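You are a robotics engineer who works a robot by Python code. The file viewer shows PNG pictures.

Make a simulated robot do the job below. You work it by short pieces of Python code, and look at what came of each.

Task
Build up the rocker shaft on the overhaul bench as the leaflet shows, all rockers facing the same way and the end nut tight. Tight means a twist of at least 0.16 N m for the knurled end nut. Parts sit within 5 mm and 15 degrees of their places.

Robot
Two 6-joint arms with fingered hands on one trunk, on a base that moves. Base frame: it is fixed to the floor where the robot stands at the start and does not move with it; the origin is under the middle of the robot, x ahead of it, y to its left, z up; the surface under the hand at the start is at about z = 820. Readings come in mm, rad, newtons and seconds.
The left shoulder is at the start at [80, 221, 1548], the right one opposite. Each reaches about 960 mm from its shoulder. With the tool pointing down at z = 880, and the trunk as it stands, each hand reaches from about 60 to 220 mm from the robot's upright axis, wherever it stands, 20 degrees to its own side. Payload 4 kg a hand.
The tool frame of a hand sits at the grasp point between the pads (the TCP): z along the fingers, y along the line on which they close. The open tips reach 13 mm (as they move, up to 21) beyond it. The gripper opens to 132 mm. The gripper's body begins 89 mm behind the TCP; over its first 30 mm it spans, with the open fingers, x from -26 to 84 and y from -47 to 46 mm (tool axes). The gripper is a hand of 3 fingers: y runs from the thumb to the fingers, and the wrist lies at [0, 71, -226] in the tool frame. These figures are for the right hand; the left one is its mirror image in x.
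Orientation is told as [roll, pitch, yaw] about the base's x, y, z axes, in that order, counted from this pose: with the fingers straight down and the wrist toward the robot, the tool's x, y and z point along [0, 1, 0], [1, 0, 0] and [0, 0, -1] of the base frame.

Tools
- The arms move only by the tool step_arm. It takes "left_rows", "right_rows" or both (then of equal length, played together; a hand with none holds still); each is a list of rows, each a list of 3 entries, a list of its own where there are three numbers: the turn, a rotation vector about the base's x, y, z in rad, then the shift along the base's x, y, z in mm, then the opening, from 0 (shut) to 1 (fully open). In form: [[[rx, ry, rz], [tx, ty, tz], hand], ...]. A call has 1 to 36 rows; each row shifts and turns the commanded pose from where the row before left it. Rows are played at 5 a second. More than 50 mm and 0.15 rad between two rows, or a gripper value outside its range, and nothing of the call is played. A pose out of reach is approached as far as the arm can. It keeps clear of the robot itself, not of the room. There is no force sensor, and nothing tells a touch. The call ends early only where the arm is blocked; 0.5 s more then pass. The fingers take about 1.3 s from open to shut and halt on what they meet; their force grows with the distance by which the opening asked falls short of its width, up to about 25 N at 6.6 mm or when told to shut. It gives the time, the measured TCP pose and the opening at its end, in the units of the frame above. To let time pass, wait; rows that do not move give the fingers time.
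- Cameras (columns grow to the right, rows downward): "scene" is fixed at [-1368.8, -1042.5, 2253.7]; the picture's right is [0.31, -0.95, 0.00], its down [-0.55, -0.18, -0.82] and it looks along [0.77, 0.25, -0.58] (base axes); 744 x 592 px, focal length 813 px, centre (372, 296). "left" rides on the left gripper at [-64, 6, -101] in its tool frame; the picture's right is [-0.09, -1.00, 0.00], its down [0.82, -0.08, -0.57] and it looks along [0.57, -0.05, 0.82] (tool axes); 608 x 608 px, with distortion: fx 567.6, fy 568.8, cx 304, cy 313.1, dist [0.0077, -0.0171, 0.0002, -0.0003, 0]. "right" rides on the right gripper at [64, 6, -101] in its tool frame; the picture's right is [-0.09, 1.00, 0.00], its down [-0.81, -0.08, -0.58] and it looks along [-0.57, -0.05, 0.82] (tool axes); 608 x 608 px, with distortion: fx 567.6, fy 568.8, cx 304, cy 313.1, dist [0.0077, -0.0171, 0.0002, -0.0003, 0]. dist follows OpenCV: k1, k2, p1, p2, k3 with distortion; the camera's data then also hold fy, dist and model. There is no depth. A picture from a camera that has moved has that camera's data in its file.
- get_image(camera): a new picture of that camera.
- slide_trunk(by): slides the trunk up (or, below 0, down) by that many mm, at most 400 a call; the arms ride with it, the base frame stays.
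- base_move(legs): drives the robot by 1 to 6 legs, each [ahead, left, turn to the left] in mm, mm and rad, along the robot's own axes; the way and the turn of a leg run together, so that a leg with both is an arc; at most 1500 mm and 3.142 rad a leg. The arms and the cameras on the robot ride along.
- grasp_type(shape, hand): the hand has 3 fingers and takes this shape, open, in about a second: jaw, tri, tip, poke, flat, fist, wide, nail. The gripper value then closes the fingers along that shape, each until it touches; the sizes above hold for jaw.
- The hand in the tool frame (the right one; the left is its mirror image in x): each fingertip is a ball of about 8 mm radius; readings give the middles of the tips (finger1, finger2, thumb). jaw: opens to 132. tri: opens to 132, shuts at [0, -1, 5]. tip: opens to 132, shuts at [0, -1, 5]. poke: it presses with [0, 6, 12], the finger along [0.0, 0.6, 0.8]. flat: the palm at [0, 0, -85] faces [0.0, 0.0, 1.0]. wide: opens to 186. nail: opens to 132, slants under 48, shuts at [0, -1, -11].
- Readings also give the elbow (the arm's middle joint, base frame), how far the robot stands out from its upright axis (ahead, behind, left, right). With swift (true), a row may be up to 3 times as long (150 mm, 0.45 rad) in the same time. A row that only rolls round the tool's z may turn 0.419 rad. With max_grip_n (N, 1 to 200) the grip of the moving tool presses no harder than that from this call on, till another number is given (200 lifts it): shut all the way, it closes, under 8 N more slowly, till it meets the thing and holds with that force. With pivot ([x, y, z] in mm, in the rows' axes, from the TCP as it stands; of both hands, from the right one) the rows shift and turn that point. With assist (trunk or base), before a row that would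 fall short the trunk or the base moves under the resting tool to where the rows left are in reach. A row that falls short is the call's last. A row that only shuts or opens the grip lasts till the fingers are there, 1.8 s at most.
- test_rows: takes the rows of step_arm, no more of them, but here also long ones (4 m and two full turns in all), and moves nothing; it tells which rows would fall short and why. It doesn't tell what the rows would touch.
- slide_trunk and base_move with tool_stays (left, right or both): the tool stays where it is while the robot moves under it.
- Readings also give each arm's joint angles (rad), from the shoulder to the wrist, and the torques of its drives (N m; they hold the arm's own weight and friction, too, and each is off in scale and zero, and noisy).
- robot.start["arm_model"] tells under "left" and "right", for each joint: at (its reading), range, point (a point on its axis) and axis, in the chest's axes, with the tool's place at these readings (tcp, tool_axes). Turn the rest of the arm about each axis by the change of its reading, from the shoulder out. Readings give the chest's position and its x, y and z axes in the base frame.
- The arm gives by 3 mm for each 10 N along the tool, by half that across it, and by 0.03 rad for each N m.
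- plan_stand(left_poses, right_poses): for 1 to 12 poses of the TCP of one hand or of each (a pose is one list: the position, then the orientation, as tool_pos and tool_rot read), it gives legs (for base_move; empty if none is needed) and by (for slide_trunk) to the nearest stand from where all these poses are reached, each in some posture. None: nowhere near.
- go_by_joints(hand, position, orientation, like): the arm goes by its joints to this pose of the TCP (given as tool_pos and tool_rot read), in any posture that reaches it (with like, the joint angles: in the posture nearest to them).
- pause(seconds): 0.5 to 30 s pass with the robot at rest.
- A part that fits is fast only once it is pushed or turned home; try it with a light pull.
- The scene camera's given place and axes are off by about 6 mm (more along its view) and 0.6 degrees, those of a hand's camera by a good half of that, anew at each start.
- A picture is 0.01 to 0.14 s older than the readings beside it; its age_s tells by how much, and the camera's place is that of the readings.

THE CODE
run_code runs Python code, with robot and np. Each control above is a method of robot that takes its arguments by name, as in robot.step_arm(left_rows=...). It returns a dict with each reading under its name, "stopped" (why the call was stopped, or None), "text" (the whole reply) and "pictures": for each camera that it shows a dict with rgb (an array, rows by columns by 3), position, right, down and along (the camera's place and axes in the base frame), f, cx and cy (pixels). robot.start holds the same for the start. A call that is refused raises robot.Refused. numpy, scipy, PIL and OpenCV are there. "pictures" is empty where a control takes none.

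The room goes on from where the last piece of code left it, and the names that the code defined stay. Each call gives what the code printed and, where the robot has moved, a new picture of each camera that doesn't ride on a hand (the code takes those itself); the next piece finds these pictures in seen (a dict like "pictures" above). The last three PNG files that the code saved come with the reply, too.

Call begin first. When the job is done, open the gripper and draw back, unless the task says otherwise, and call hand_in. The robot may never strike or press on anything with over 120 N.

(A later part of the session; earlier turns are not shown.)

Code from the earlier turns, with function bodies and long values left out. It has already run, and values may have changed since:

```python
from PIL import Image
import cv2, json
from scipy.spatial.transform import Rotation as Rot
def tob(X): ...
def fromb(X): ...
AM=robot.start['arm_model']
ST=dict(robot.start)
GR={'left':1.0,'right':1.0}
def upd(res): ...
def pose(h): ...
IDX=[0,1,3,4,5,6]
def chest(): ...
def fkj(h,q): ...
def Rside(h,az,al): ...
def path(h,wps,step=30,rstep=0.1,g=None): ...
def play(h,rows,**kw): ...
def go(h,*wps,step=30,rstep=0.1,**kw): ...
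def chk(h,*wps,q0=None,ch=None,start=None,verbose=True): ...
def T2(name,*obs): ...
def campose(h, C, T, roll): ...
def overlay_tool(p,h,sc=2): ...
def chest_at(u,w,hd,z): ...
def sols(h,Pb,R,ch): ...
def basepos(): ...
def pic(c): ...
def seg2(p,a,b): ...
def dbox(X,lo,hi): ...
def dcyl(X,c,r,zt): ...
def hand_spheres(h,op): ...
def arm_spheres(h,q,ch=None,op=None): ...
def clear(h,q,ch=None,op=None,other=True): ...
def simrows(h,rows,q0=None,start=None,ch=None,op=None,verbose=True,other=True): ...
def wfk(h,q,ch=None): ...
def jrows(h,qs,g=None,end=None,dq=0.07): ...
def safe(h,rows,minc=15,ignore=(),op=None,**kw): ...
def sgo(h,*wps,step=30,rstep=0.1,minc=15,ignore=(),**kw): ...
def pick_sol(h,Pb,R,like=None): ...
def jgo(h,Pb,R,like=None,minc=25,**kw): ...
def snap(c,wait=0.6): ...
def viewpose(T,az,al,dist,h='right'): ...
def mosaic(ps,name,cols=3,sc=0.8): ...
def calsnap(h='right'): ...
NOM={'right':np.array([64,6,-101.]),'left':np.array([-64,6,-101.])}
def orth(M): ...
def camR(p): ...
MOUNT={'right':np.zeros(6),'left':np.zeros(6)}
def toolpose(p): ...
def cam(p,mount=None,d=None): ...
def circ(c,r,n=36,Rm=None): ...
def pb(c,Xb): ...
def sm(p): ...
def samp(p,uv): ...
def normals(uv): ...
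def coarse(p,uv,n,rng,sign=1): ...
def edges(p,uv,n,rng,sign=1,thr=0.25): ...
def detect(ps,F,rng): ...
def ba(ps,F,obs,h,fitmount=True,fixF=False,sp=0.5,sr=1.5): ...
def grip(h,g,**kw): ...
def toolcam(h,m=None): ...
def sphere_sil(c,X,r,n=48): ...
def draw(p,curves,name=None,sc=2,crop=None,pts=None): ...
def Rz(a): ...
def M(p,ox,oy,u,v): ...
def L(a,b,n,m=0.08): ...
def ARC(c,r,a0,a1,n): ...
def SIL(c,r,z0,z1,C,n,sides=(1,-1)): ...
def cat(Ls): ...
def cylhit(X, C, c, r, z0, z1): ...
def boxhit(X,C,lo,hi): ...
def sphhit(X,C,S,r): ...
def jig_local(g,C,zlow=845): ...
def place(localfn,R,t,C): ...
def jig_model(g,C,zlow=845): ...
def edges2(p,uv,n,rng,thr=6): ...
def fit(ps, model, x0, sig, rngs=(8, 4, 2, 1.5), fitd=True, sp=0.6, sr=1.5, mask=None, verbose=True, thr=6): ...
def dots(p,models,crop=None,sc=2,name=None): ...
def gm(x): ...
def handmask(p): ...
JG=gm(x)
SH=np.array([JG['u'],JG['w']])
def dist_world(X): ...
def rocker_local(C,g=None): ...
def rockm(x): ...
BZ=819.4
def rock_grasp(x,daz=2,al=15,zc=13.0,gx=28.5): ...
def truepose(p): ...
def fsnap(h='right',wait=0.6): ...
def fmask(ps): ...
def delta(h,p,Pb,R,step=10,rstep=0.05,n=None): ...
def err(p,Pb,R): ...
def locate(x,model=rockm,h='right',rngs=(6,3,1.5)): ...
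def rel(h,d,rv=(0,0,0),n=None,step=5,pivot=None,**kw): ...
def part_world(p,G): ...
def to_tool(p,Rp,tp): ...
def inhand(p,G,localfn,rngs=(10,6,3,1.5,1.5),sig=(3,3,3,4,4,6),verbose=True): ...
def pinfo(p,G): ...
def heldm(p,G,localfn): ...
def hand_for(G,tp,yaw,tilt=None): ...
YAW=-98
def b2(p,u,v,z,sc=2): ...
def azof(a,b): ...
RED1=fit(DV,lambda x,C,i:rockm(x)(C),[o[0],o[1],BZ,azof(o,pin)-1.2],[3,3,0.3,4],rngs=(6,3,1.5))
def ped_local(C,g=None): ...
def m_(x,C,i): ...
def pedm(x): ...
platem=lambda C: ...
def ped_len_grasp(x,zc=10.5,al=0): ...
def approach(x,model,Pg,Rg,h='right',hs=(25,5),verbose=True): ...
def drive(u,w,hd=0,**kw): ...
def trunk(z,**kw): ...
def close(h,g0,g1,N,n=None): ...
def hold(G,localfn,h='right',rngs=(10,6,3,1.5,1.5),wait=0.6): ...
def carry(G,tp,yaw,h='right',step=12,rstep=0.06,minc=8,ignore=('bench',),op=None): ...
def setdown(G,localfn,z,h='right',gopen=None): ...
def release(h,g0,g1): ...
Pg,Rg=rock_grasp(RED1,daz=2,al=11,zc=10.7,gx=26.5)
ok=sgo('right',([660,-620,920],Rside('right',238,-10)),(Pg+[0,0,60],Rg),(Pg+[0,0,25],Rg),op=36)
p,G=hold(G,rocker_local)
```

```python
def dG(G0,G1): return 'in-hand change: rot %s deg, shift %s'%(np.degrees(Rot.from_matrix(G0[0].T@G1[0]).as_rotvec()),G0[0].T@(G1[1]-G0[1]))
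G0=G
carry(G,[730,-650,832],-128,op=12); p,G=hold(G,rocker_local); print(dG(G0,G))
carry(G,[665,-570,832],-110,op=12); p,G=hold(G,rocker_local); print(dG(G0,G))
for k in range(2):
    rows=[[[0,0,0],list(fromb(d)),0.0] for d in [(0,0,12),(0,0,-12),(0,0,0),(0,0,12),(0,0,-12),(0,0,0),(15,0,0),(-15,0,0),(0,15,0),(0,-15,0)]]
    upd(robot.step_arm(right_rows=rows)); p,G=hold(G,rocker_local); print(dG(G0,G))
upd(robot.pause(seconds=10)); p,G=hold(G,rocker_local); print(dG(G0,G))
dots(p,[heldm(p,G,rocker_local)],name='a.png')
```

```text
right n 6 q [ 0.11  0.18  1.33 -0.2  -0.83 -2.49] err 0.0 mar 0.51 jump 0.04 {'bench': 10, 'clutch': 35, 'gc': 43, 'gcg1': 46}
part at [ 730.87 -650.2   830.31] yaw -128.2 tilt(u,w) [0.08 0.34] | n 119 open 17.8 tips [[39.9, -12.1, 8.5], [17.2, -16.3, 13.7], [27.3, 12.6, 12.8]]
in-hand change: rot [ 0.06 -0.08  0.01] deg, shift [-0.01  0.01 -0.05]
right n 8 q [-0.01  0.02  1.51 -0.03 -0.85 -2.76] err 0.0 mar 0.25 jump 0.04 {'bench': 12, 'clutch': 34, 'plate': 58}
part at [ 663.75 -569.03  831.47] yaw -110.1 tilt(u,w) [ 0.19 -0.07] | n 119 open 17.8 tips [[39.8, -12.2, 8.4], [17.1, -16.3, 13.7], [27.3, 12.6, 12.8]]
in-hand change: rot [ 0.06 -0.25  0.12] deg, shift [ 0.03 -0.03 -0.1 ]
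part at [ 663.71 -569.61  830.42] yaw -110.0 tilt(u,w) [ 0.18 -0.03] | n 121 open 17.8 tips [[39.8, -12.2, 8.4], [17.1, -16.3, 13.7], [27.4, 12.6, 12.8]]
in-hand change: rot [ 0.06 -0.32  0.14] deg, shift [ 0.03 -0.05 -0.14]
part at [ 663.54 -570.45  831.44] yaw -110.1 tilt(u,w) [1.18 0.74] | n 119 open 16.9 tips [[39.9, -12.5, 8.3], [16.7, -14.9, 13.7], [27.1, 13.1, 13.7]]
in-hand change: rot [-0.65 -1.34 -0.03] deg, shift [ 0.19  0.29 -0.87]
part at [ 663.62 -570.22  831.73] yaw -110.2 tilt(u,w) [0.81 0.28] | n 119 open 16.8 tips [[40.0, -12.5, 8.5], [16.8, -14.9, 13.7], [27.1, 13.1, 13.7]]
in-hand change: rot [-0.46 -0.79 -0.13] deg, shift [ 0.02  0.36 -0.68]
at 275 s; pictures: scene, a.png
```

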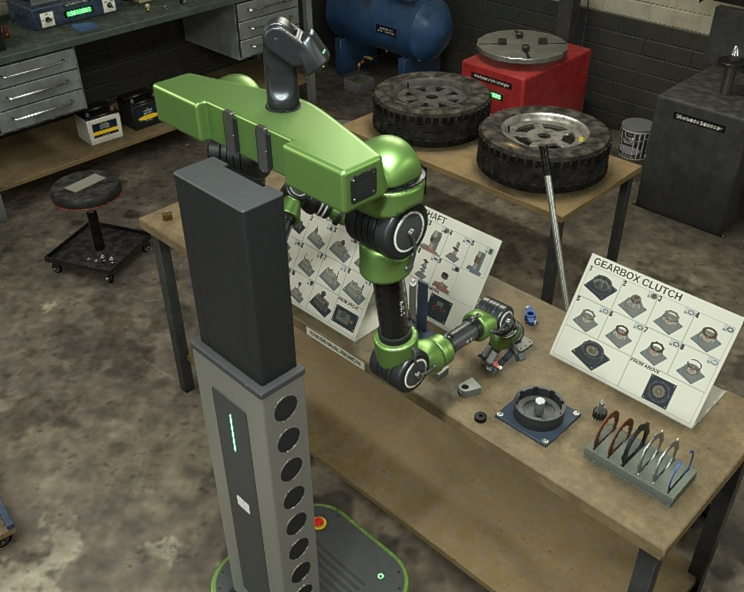

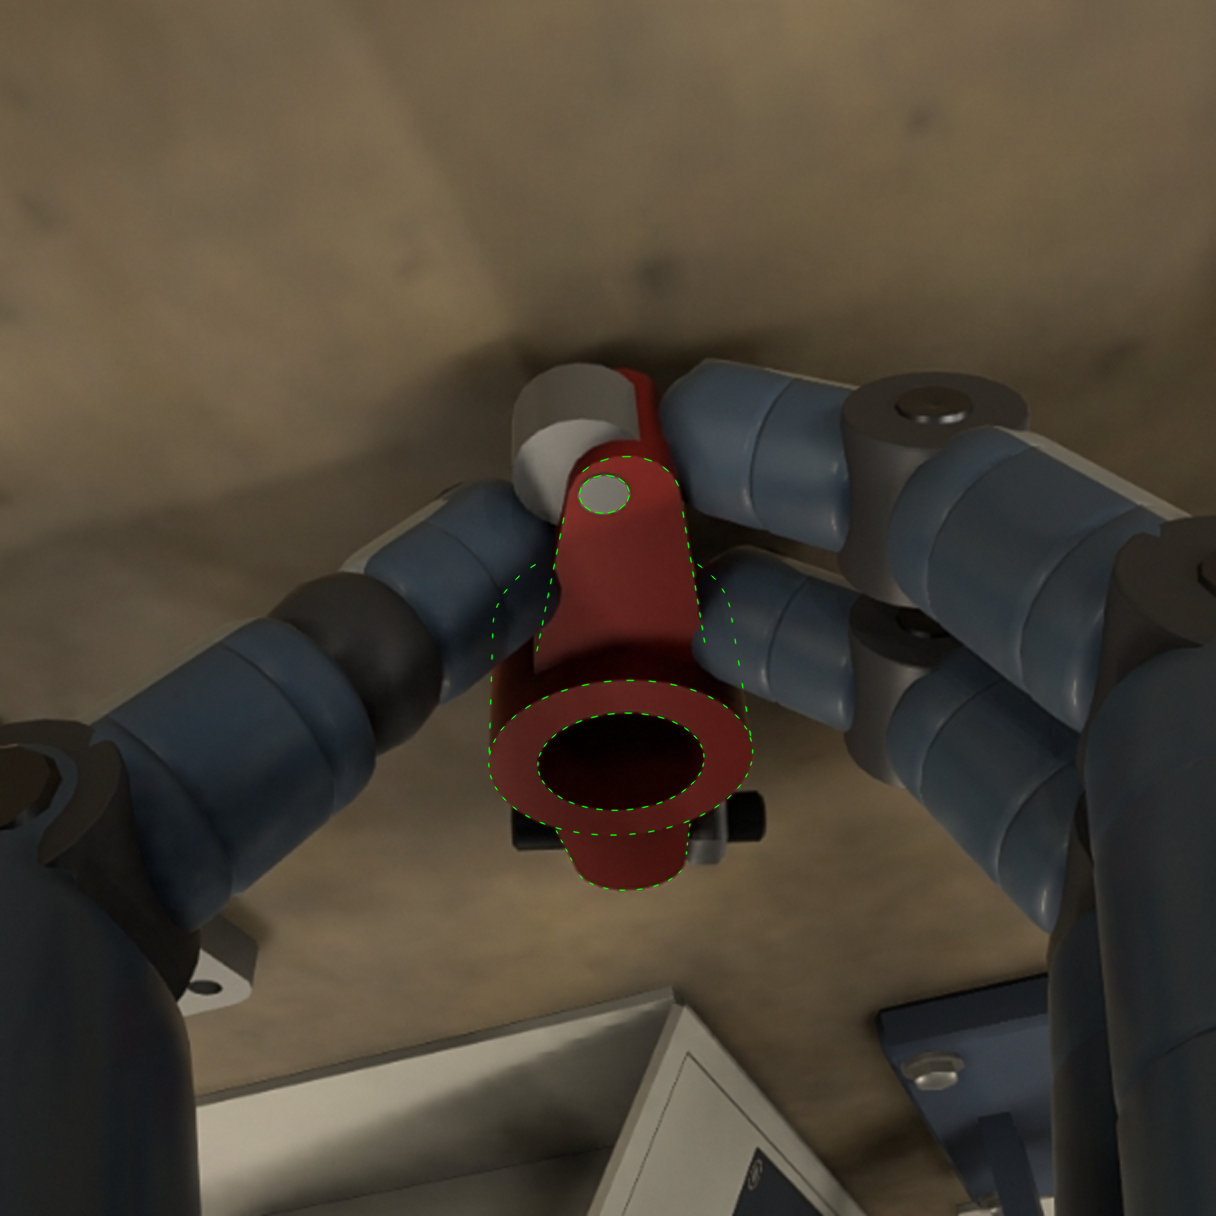

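```python
Pt,Rt=hand_for(G,[SH[0],SH[1],1035],YAW); Pl_,Rl_=hand_for(G,[SH[0],SH[1],846],YAW)
P1,R1=hand_for(G,[640,-480,850],-104); P2,R2=hand_for(G,[610,-440,1040],-100)
wps=[(P1,R1),(P2,R2),(Pt,Rt)]
simrows('right',path('right',wps,25,0.08),op=12)
simrows('right',path('right',wps+[(Pl_,Rl_)],25,0.08),op=12)
def find_obs(qRs,Cs,T,opR=12,top=8):
    Ys=[arm_spheres('right',q,op=opR) for q in qRs]; YR=np.vstack([y[0] for y in Ys]); rR=np.concatenate([y[1] for y in Ys]); out=[]
    for C in Cs:
        for roll in range(-180,180,30):
            Pb,R=campose('left',C,T,roll)
            for q,m in sols('left',Pb,R,chest()):
                if m<0.15 or q[5]>0: continue
                D=clear('left',q,other=False); Y,ry=arm_spheres('left',q); o=(np.linalg.norm(YR[:,None]-Y[None],axis=2)-rR[:,None]-ry[None]).min()
                el=fkj('left',q)[2][3]
                if min(D.values())>30 and o>35 and (el[0]>0 or el[1]>200): out.append((min(min(D.values()),o),C,roll,q,m,el))
    out.sort(key=lambda t:-t[0])
    for o in out[:top]: print(round(o[0]),o[1],o[2],o[3][IDX],round(o[4],2),np.round(o[5]))
    return out
like=np.array([-.5,.1,0,1.9,-.2,-1.3,-2.6])
qs=[pick_sol('right',Pt,Rt,like),pick_sol('right',Pl_,Rl_,like)]
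o1=find_obs(qs,[(400,-230,1120),(420,-200,1130),(380,-270,1090)],(SH[0],SH[1],990))
o2=find_obs(qs,[(540,-110,1260),(480,-140,1220)],(SH[0],SH[1],990))
print(ST['left_joint angles'])
```

```text
right n 17 q [-0.58  0.13  1.99 -0.24 -1.45 -2.47] err 0.0 mar 0.28 jump 0.08 {'bench': 17, 'shaft': 20, 'post': 47, 'plate': 59}
right n 25 q [-0.58  0.05  1.52 -0.31 -0.93 -2.31] err 0.0 mar 0.28 jump 0.08 {'shaft': 4, 'post': 9, 'jig': 13, 'bench': 17, 'plate': 59}
72 (400, -230, 1120) -120 [-0.99 -0.61  2.25 -1.52 -1.22 -1.66] 0.31 [ -24.  375. -330.]
63 (380, -270, 1090) -120 [-1.16 -0.45  2.06 -1.63 -1.58 -1.54] 0.43 [  24.  341. -354.]
61 (420, -200, 1130) -120 [-0.73 -0.71  2.33 -1.46 -0.8  -1.71] 0.24 [ -85.  365. -310.]
60 (420, -200, 1130) -90 [-0.55 -0.78  2.18 -2.45 -0.48 -1.1 ] 0.37 [-128.  346. -293.]
56 (400, -230, 1120) -150 [-0.82 -0.52  2.38 -1.13 -1.39 -1.65] 0.18 [ -29.  334. -345.]
55 (380, -270, 1090) -150 [-1.01 -0.43  2.23 -1.3  -1.67 -1.38] 0.34 [  11.  325. -357.]
50 (400, -230, 1120) -90 [-0.99 -0.69  2.11 -1.96 -0.98 -1.61] 0.45 [ -40.  398. -313.]
41 (420, -200, 1130) -60 [ 0.09 -0.75  2.04  2.21 -0.92  0.09] 0.4 [-152.  200. -300.]
54 (540, -110, 1260) -90 [ 0.6  -0.26  2.37  1.47 -1.56  1.59] 0.19 [  25.  187. -372.]
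[0.459, -0.26, 0.0, 2.354, 1.005, -1.602, -0.009]
at 275 s; pictures: none, as the robot has not moved
```

```python
LOBS_Q=o1[0][3].copy()
mid=np.array([-0.3,-0.6,0,2.35,-0.3,-1.4,-0.9])
ok=safe('left',jrows('left',[mid,LOBS_Q]),minc=30); print(ok)
l=fsnap('left'); dots(l,[lambda C:jig_model(JG,C)],name='b.png')
def ease(rows,n=3):
    # soften the start and the end of a list of rows
    def split(r,fs): return [[[v*f for v in r[0]],[v*f for v in r[1]],r[2]] for f in fs]
    if len(rows)<2: return rows
    return split(rows[0],[.15,.35,.5])+rows[1:-1]+split(rows[-1],[.5,.35,.15])
def carry(G,tp,yaw,h='right',step=10,rstep=0.05,minc=8,ignore=('bench',),op=12):
    Pt,Rt=hand_for(G,tp,yaw); return safe(h,ease(path(h,[(Pt,Rt)],step,rstep)),minc,ignore,op=op)
G0=G
if ok:
    carry(G,[640,-490,850],-104); p,G=hold(G,rocker_local); print(dG(G0,G))
    carry(G,[625,-470,940],-102); p,G=hold(G,rocker_local); print(dG(G0,G))
    dots(p,[heldm(p,G,rocker_local)],name='a.png')
```

```text
left n 37 q [-0.99 -0.61  2.25 -1.52 -1.22 -1.66] err 0.0 mar 0.21 jump 0.07 {'gp': 21, 'gpg0': 58}
REFUSED by own check 0.0072487564381049415 {'gp': 20.55613445310486}
False
at 276 s; pictures: scene, b.png
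```

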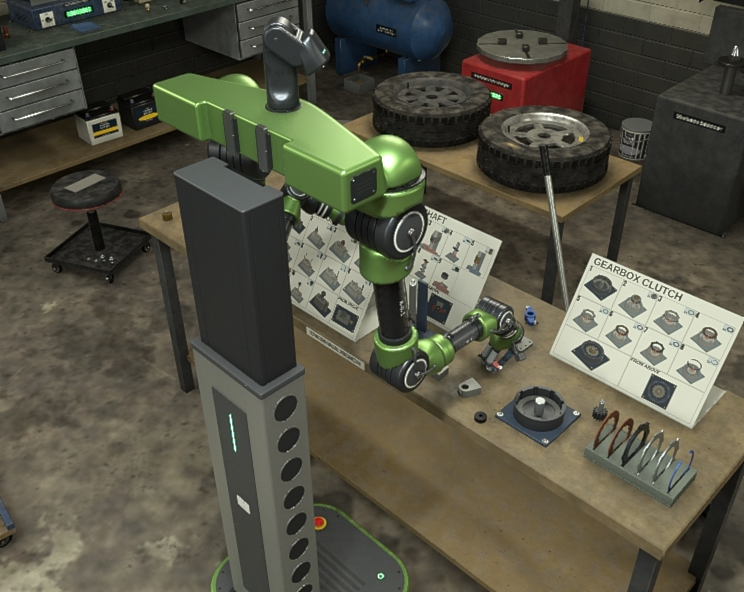

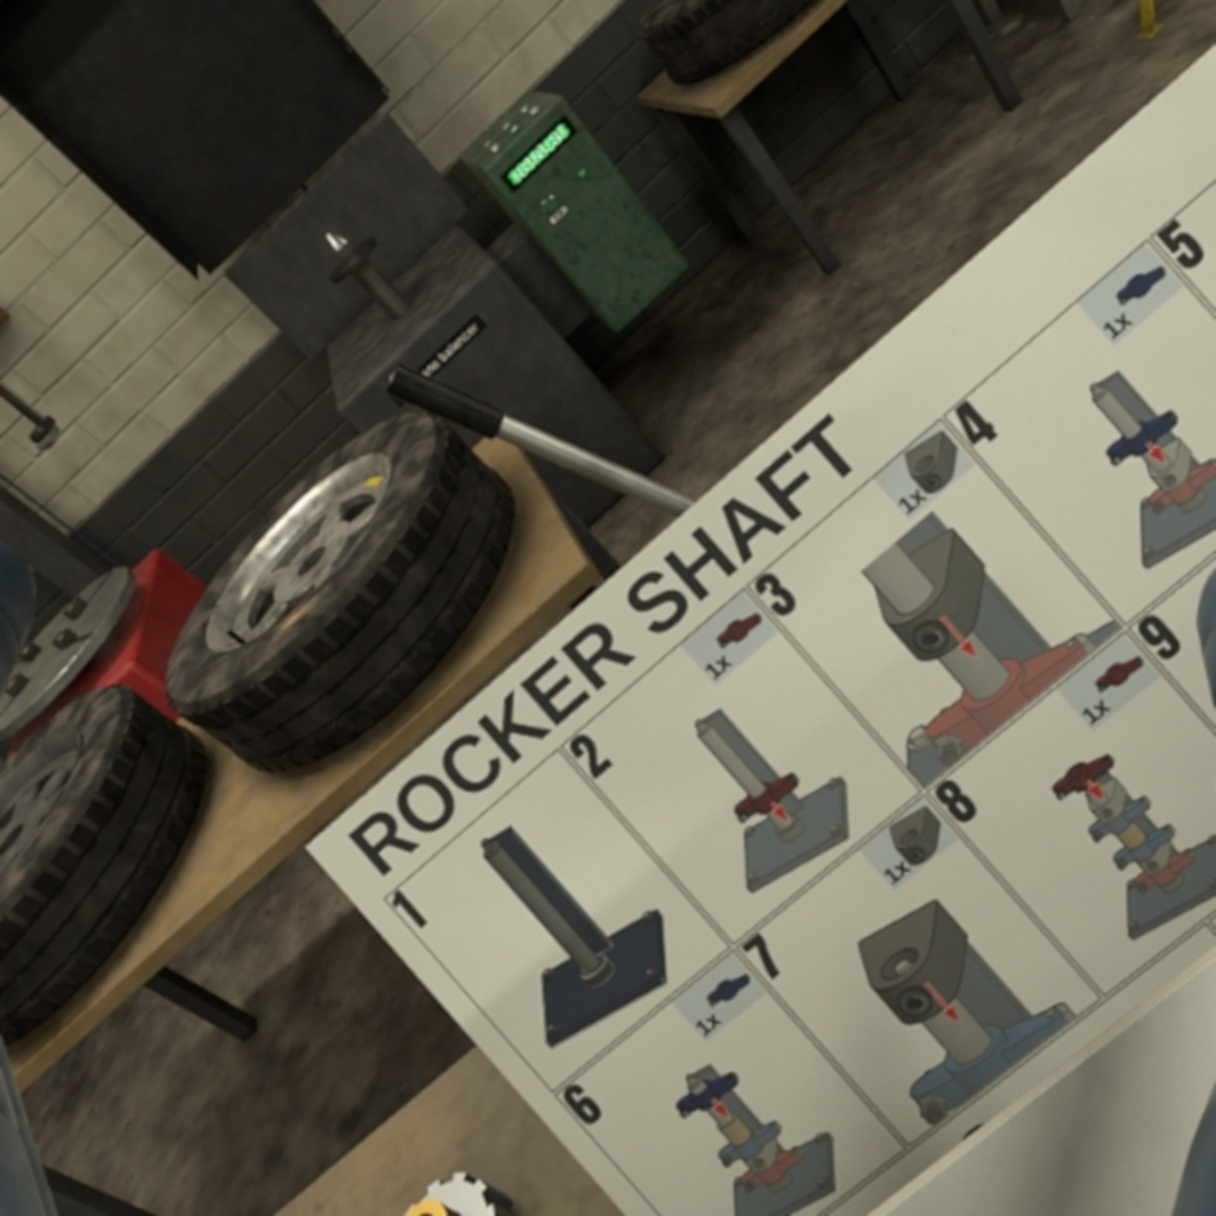

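```python
rs_=np.random.RandomState(0)
def qclear(h,q,op=None):
    rg=np.array(AM[h]['range']); m=np.min(np.minimum(q-rg[:,0],rg[:,1]-q)[IDX])
    if m<0.05 or abs(q[5])<0.25: return -50
    el=fkj(h,q)[2][3]; c=min(clear(h,q,op=op).values())
    if el[0]<-20: c=min(c,(abs(el[1])-165)*2)
    return c
def segclear(h,qa,qb,op=None,stop=-1e9):
    n=max(2,int(abs(qb-qa).max()/0.12)+1); c=1e9
    for t in np.linspace(0,1,n+1)[1:]:
        c=min(c,qclear(h,qa+(qb-qa)*t,op))
        if c<stop: break
    return c
def plan(h,qb,want=40,N=150,op=None):
    qa=np.array(ST[h+'_joint angles']); want=min(want,qclear(h,qb,op)-1,max(qclear(h,qa,op),0)+8)
    best=(segclear(h,qa,qb,op),[qb])
    for k in range(N):
        if best[0]>=want: break
        sc=0.15+0.5*k/N; m=qa+(qb-qa)*rs_.uniform(.25,.75)+rs_.randn(7)*sc*np.array([.7,.6,0,.7,1,1,1])
        if qclear(h,m,op)<best[0]: continue
        c=segclear(h,qa,m,op,best[0])
        if c>best[0]: c=min(c,segclear(h,m,qb,op,best[0]))
        if c>best[0]: best=(c,[m,qb])
    print('plan clearance',round(best[0]),'via',len(best[1])-1); return best[1]
ok=safe('left',jrows('left',plan('left',LOBS_Q)),minc=30); print(ok)
l=fsnap('left'); dots(l,[lambda C:jig_model(JG,C)],name='b.png')
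G0=G
if ok:
    carry(G,[640,-490,850],-104); p,G=hold(G,rocker_local); print(dG(G0,G))
    carry(G,[625,-470,940],-102); p,G=hold(G,rocker_local); print(dG(G0,G))
    dots(p,[heldm(p,G,rocker_local)],name='a.png')
```

```text
plan clearance 44 via 1
left n 46 q [-0.99 -0.61  2.25 -1.52 -1.22 -1.66] err 0.0 mar 0.18 jump 0.07 {'gp': 39}
True
right n 13 q [-0.2  -0.02  1.61 -0.09 -0.89 -2.66] err 0.0 mar 0.25 jump 0.02 {'bench': 13, 'clutch': 46, 'plate': 58}
part at [ 639.69 -489.16  849.18] yaw -104.5 tilt(u,w) [-0.34 -1.43] | n 119 open 16.2 tips [[40.1, -12.5, 8.9], [16.6, -15.4, 13.7], [26.9, 13.0, 13.7]]
in-hand change: rot [ 0.17  1.5  -0.39] deg, shift [-0.31  0.31  0.68]
right n 14 q [-0.26 -0.02  1.88 -0.11 -1.18 -2.67] err 0.0 mar 0.34 jump 0.03 {'bench': 30}
part at [ 625.38 -470.95  941.13] yaw -100.8 tilt(u,w) [0.59 0.79] | n 120 open 16.8 tips [[39.7, -12.2, 9.4], [16.4, -15.4, 13.7], [27.1, 13.0, 13.6]]
in-hand change: rot [-0.07  0.68  0.29] deg, shift [-0.16  0.01  0.41]
at 294 s; pictures: scene, b.png, a.png
```

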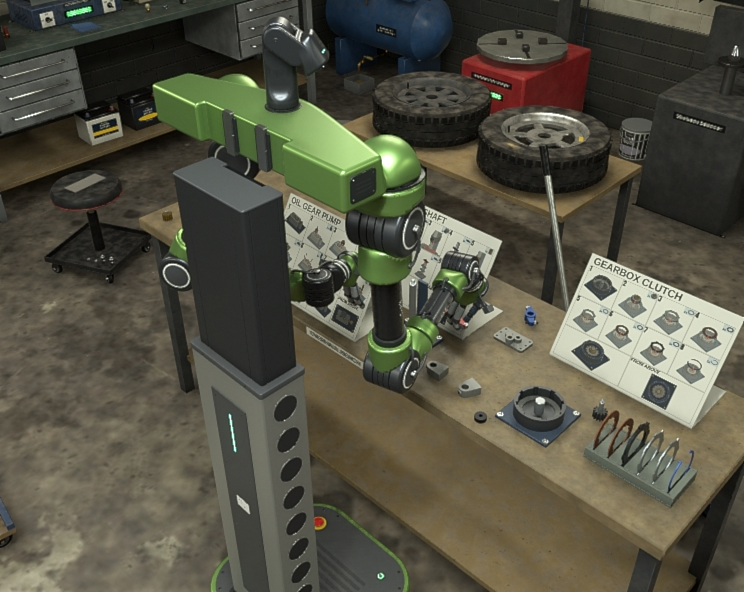

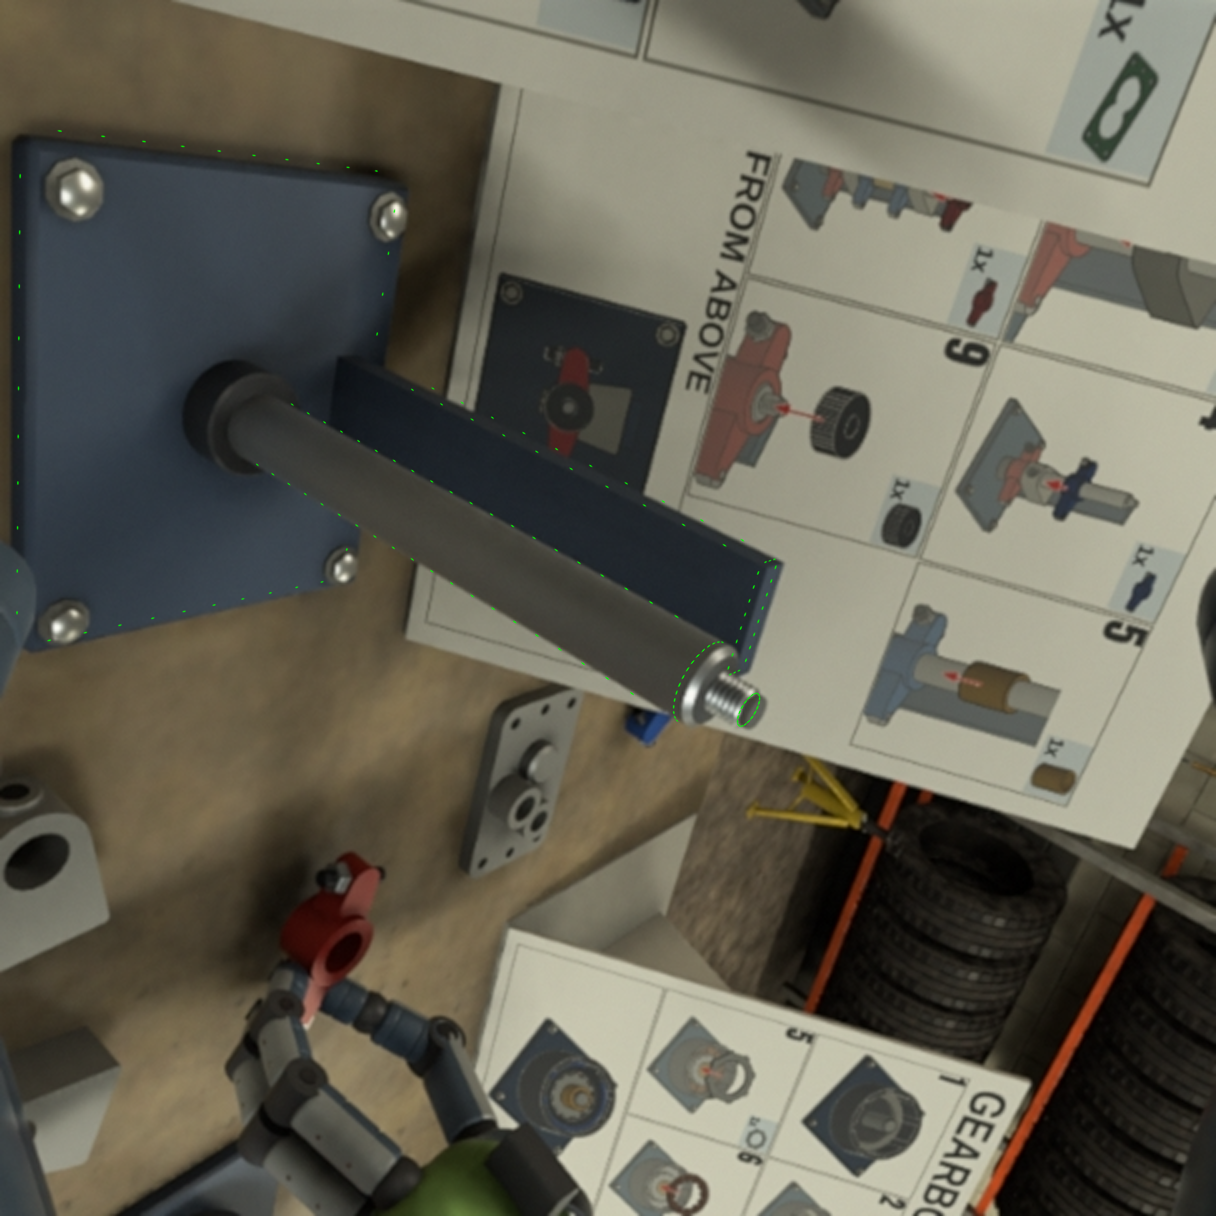

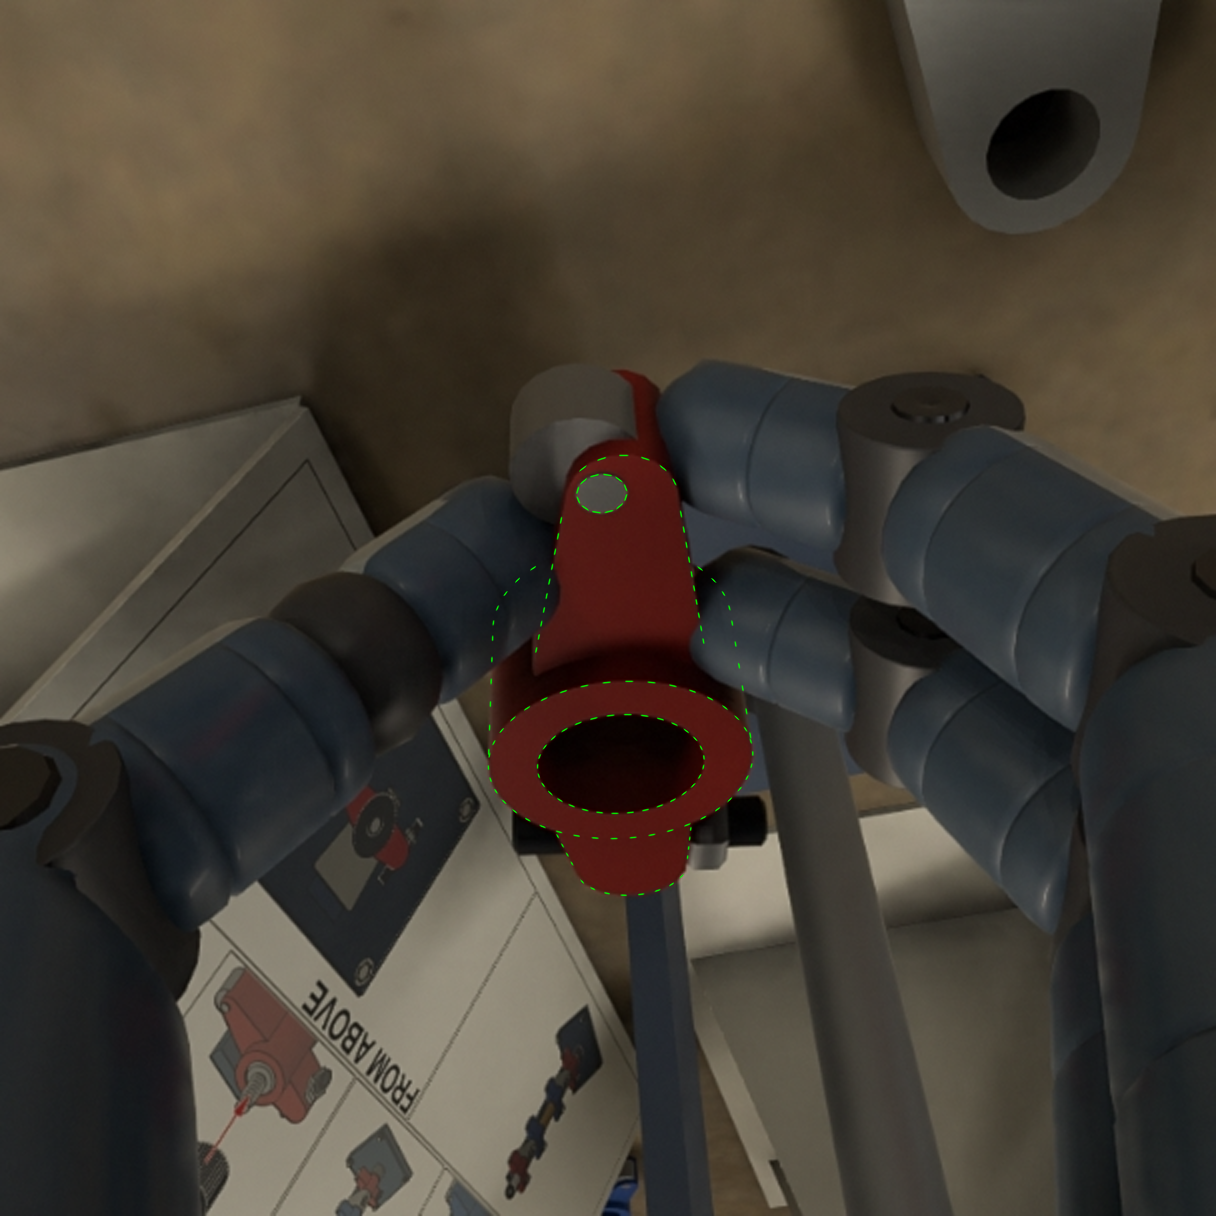

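```python
fit([l],lambda x,C,i:jig_model(JG,C),[0],[1],rngs=(10,6,3,1.5),sp=4,sr=8,mask=fmask([l])); print(l['d'])
# fold this offset into the left mount (good for this view)
P,R=l['tp']; d=l['d']; MOUNT['left']=np.r_[R.T@(d[:3]+np.cross(d[3:]/1000,R@NOM['left'])),R.T@d[3:]]; l['d']=np.zeros(6); print(MOUNT['left'])
def rock_occ(X,C):
    h=cylhit(X,C,[0,0],17,-1,23)
    for xx,rr in [(-31,19),(-20,10),(17,10),(24,9),(31,8),(40,11)]: h|=cylhit(X,C,[xx,0],rr,3,19)
    return h
def ped_occ(X,C): return cylhit(X,C,[0,0],20.5,-1,25)|boxhit(X,C,[0,-23.5,-1],[38,23.5,25])
OCC={rocker_local:rock_occ,ped_local:ped_occ}
STACK=[]   # (localfn,Rp,tp)
def fullmask(p):
    P,R=p['tp']; S=hand_spheres(p['cam'],p.get('op',132)); S=S[:-2]
    return tob(S[:,:3]@R.T+P),S[:,3]+2
def measure(G,localfn,rngs=(7,3,1.5,1.5),useleft=True,sig=(2,2,2,3,3,4),name=True,wait=0.6,op=None):
    p=fsnap('right',wait); ps=[p]
    p['op']=float(0.5*(p['tips'][0,1]+p['tips'][1,1])-p['tips'][2,1]-16)
    if useleft: ps.append(fsnap('left',0.5) if False else (lambda q:(q.update(op=ST['left_opening']),cam(q),q)[2])(pic('left')))
    G=inhand(p,G,localfn,rngs=(8,4,2),verbose=False); Rp,tp=part_world(p,G)
    zl=max([845]+[s_[2][2]+26 for s_ in STACK])
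    def pp(x): return Rot.from_rotvec(np.radians(x[3:])).as_matrix()@Rp,tp+x[:3]
    cache={}
    def m(x,C,i):
        R_,t_=pp(x); Xa,Ta,va=place(localfn,R_,t_,C); Xb,Tb,vb=jig_model(JG,C,zl)
        return np.vstack([Xa,Xb]),np.vstack([Ta,Tb]),np.r_[va,vb]
    na=len(localfn(np.array([100.,0,100]))[0])
    def mask(X,C,i):
        S,r=handmask(ps[i]); h=sphhit(X,C,S,r-1)
        if i==1: S,r=fullmask(p); h|=sphhit(X,C,S,r)
        h[na:]|=OCC[localfn]((X[na:]-tp)@Rp,Rp.T@(C-tp))
        for f_,R_,t_ in STACK: h[na:]|=OCC[f_]((X[na:]-t_)@R_,R_.T@(C-t_))
        h[:na]|=cylhit(X[:na],C,SH,10.0-0.6,820,1015)|cylhit(X[:na],C,SH,5.5,820,1027)|boxhit(X[:na],C,[SH[0]+38.3,SH[1]-16,820],[SH[0]+46.5,SH[1]+17,1000.5])
        return h
    x=fit(ps,m,np.zeros(6),sig,rngs=rngs,mask=mask,verbose=False,sp=0.8,sr=2.5)
    Rp,tp=pp(x); G=to_tool(p,Rp,tp)
    print('off shaft %s z %.2f yaw %.1f tilt %s | n %s'%(tp[:2]-SH,tp[2],np.degrees(np.arctan2(Rp[1,0],Rp[0,0])),np.degrees(Rp[:2,2]),[len(q['E']) for q in ps]),'tips',np.round((p['tips']-G[1])@G[0],1).tolist())
    if name:
        ims=[]
        for q in ps:
            uv=pb(cam(q),tp+[0,0,5])[0]; w_=200 if q is p else 133
            ims.append(cv2.resize(dots(q,[lambda C:place(localfn,Rp,tp,C),lambda C:jig_model(JG,C,zl)],crop=(uv[0]-w_,uv[1]-w_-(60 if q is p else 0),uv[0]+w_,uv[1]+w_-(60 if q is p else 0)),sc=2 if q is p else 3),(800,800)))
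        Image.fromarray(np.hstack(ims)).save('a.png' if name is True else name)
    p['l']=ps[-1]
    return p,G
carry(G,[615,-440,1040],-100); p,G=hold(G,rocker_local)
carry(G,[SH[0],SH[1],1038],YAW)
p,G=measure(G,rocker_local)
```

```text
fit n 131 med px 0.20 x [0.] sd [1.]
[-1.62  0.69 -1.3   3.47 -3.69  3.95]
[ 0.32  2.36 -0.8   2.71 -5.79  0.61]
right n 15 q [-0.33  0.06  2.09 -0.12 -1.46 -2.65] err 0.1 mar 0.32 jump 0.03 {}
part at [ 614.16 -440.72 1038.67] yaw -100.3 tilt(u,w) [-0.13  0.29] | n 118 open 16.8 tips [[39.7, -12.2, 9.4], [16.5, -15.4, 13.7], [27.2, 12.9, 13.7]]
right n 15 q [-0.58  0.14  1.99 -0.26 -1.47 -2.47] err 0.0 mar 0.36 jump 0.02 {'shaft': 22, 'post': 49}
off shaft [-1.77  0.25] z 1038.98 yaw -97.6 tilt [-0.09  0.31] | n [184, 238] tips [[39.5, -12.3, 9.1], [16.3, -15.4, 13.6], [27.1, 12.9, 13.5]]
at 302 s; pictures: scene, a.png
```

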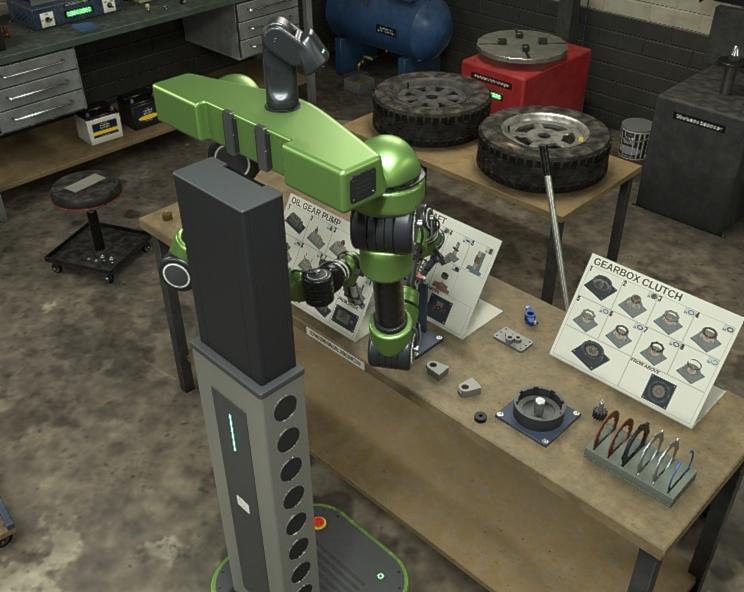

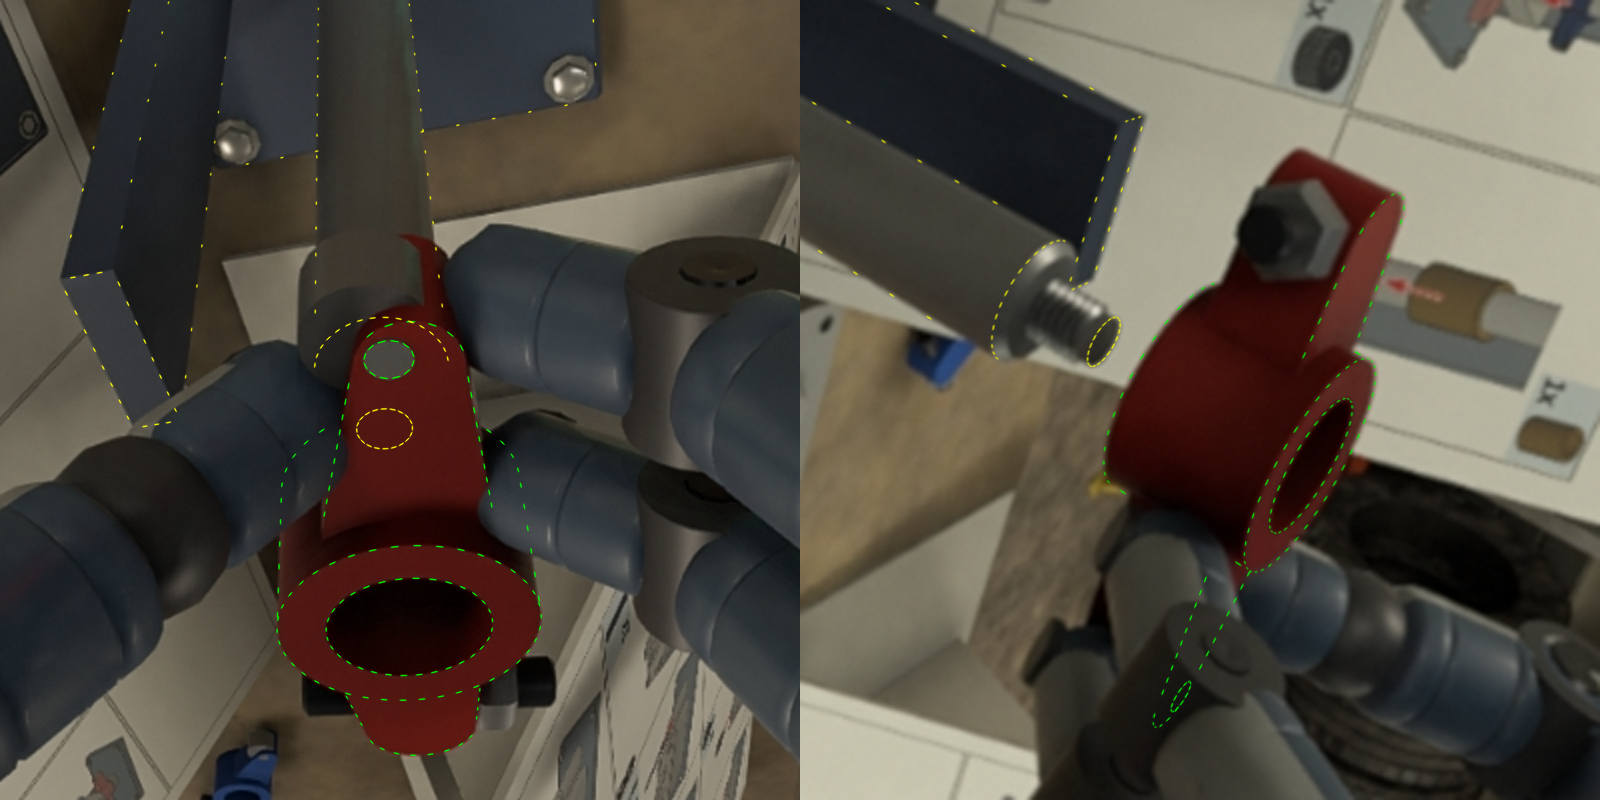

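```python
def servo(p,G,z,yaw,step=3,gain=1.0,off=(0,0)):
    Pt,Rt=hand_for(G,[SH[0]+off[0],SH[1]+off[1],z],yaw); rows=delta('right',p,Pt,Rt,step=step,rstep=0.03)
    res=upd(robot.step_arm(right_rows=rows[:36]))
    if res['stopped']: print('STOPPED',res['stopped'])
def offs(p,G): 
    Rp,tp=part_world(p,G); return tp[:2]-SH,tp[2],np.degrees(Rp[:2,2])
servo(p,G,1024,YAW); p,G=measure(G,rocker_local)
for k in range(4):
    servo(p,G,1019-k*0.5,YAW); p,G=measure(G,rocker_local)
    o,z,t=offs(p,G)
    if np.linalg.norm(o)<0.55: break
```

```text
off shaft [-0.28 -0.76] z 1024.17 yaw -98.0 tilt [-0.14  0.22] | n [171, 212] tips [[39.4, -12.3, 9.0], [16.2, -15.4, 13.6], [27.0, 12.9, 13.4]]
off shaft [ 0.38 -0.49] z 1018.60 yaw -98.0 tilt [ 0.33 -0.03] | n [168, 190] tips [[39.5, -12.3, 9.0], [16.3, -15.4, 13.6], [27.1, 12.9, 13.5]]
off shaft [0.63 0.18] z 1018.61 yaw -97.9 tilt [-0.36  0.02] | n [165, 192] tips [[39.4, -12.3, 9.0], [16.2, -15.4, 13.5], [27.0, 12.9, 13.4]]
off shaft [-0.68  0.27] z 1017.88 yaw -98.0 tilt [ 0.1  -0.25] | n [167, 195] tips [[39.5, -12.2, 9.0], [16.3, -15.4, 13.6], [27.1, 12.9, 13.5]]
off shaft [ 0.45 -0.14] z 1017.82 yaw -98.0 tilt [-0.12  0.2 ] | n [164, 182] tips [[39.5, -12.3, 9.0], [16.2, -15.4, 13.5], [27.0, 12.9, 13.4]]
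at 309 s; pictures: scene, a.png
```

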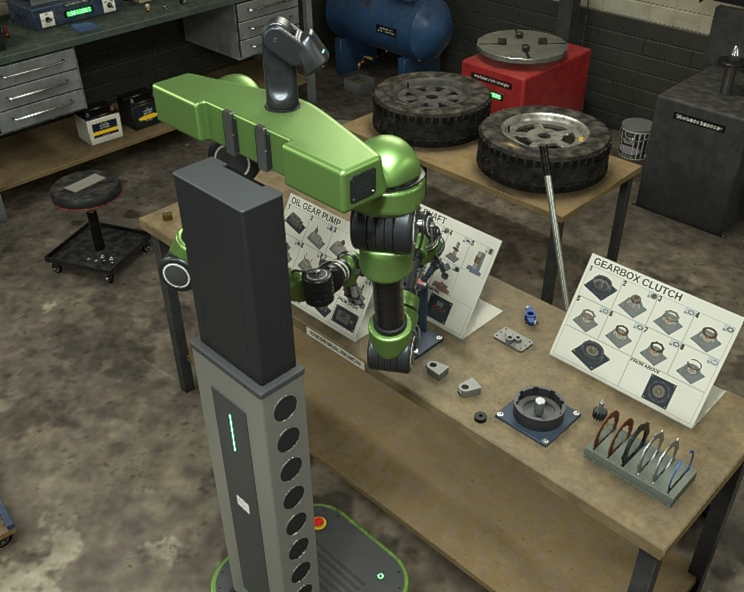

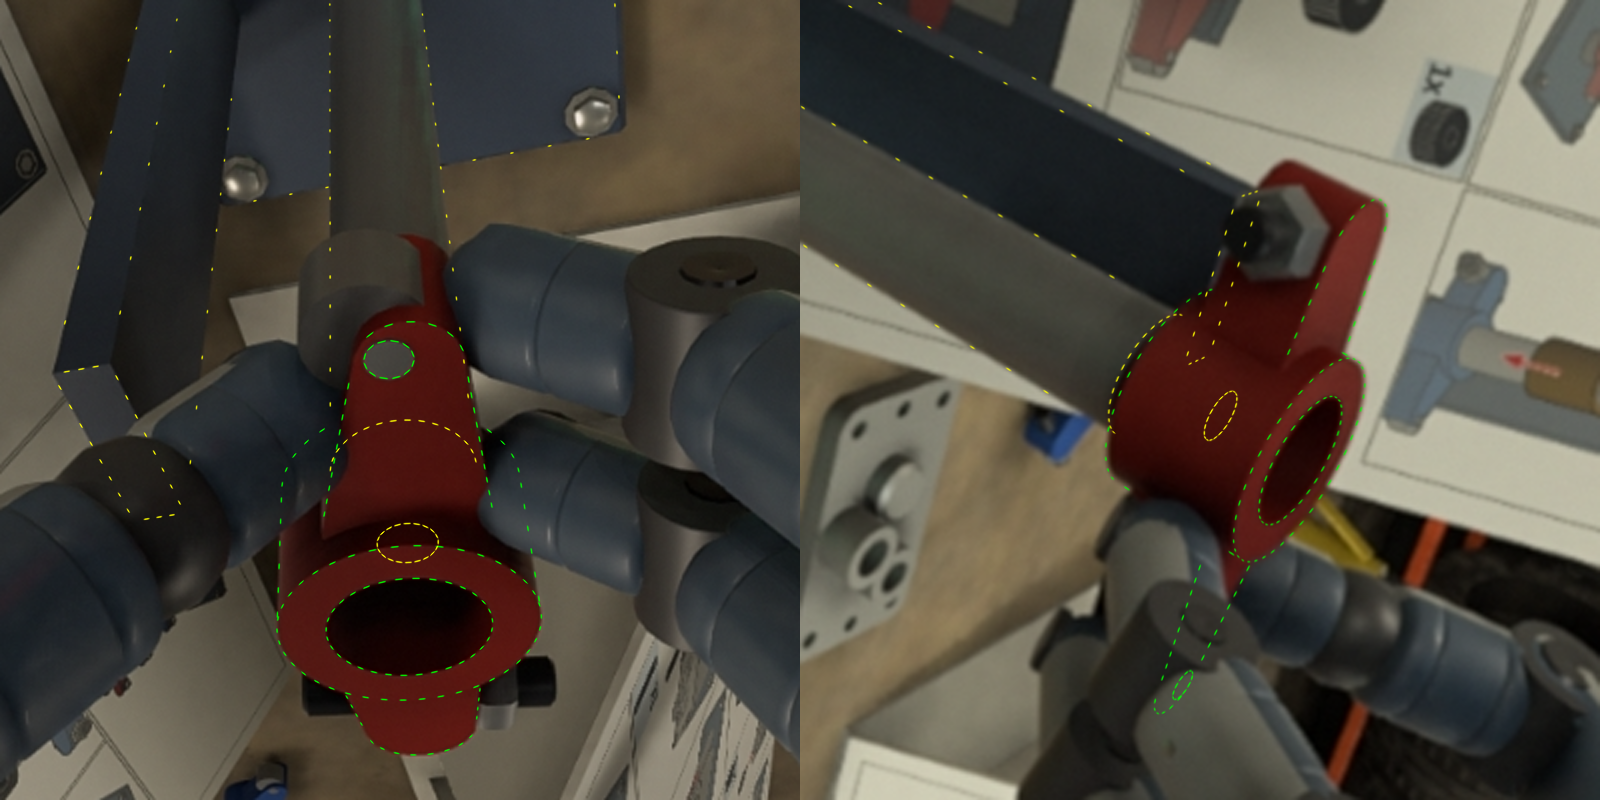

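```python
G0=G
rel('right',[-0.2,0.1,-5.5],n=5); p,G=measure(G,rocker_local); print(dG(G0,G))
o,z,t=offs(p,G)
if z<1013.5 and np.linalg.norm(t)<2:
    rel('right',[0,0,-7],n=5); p,G=measure(G,rocker_local); print(dG(G0,G))
```

```text
off shaft [ 0.35 -0.37] z 1013.17 yaw -97.9 tilt [-0.01 -0.3 ] | n [154, 191] tips [[39.4, -12.3, 9.0], [16.2, -15.3, 13.4], [27.1, 12.9, 13.4]]
in-hand change: rot [-0.15  0.43  0.16] deg, shift [-0.09 -0.11  0.25]
off shaft [ 0.08 -0.58] z 1005.85 yaw -97.4 tilt [-0.09 -0.08] | n [162, 183] tips [[39.5, -12.3, 9.0], [16.2, -15.2, 13.5], [27.3, 13.0, 13.5]]
in-hand change: rot [-0.05  0.22  0.56] deg, shift [-0.18 -0.31  0.08]
at 313 s; pictures: scene, a.png
```

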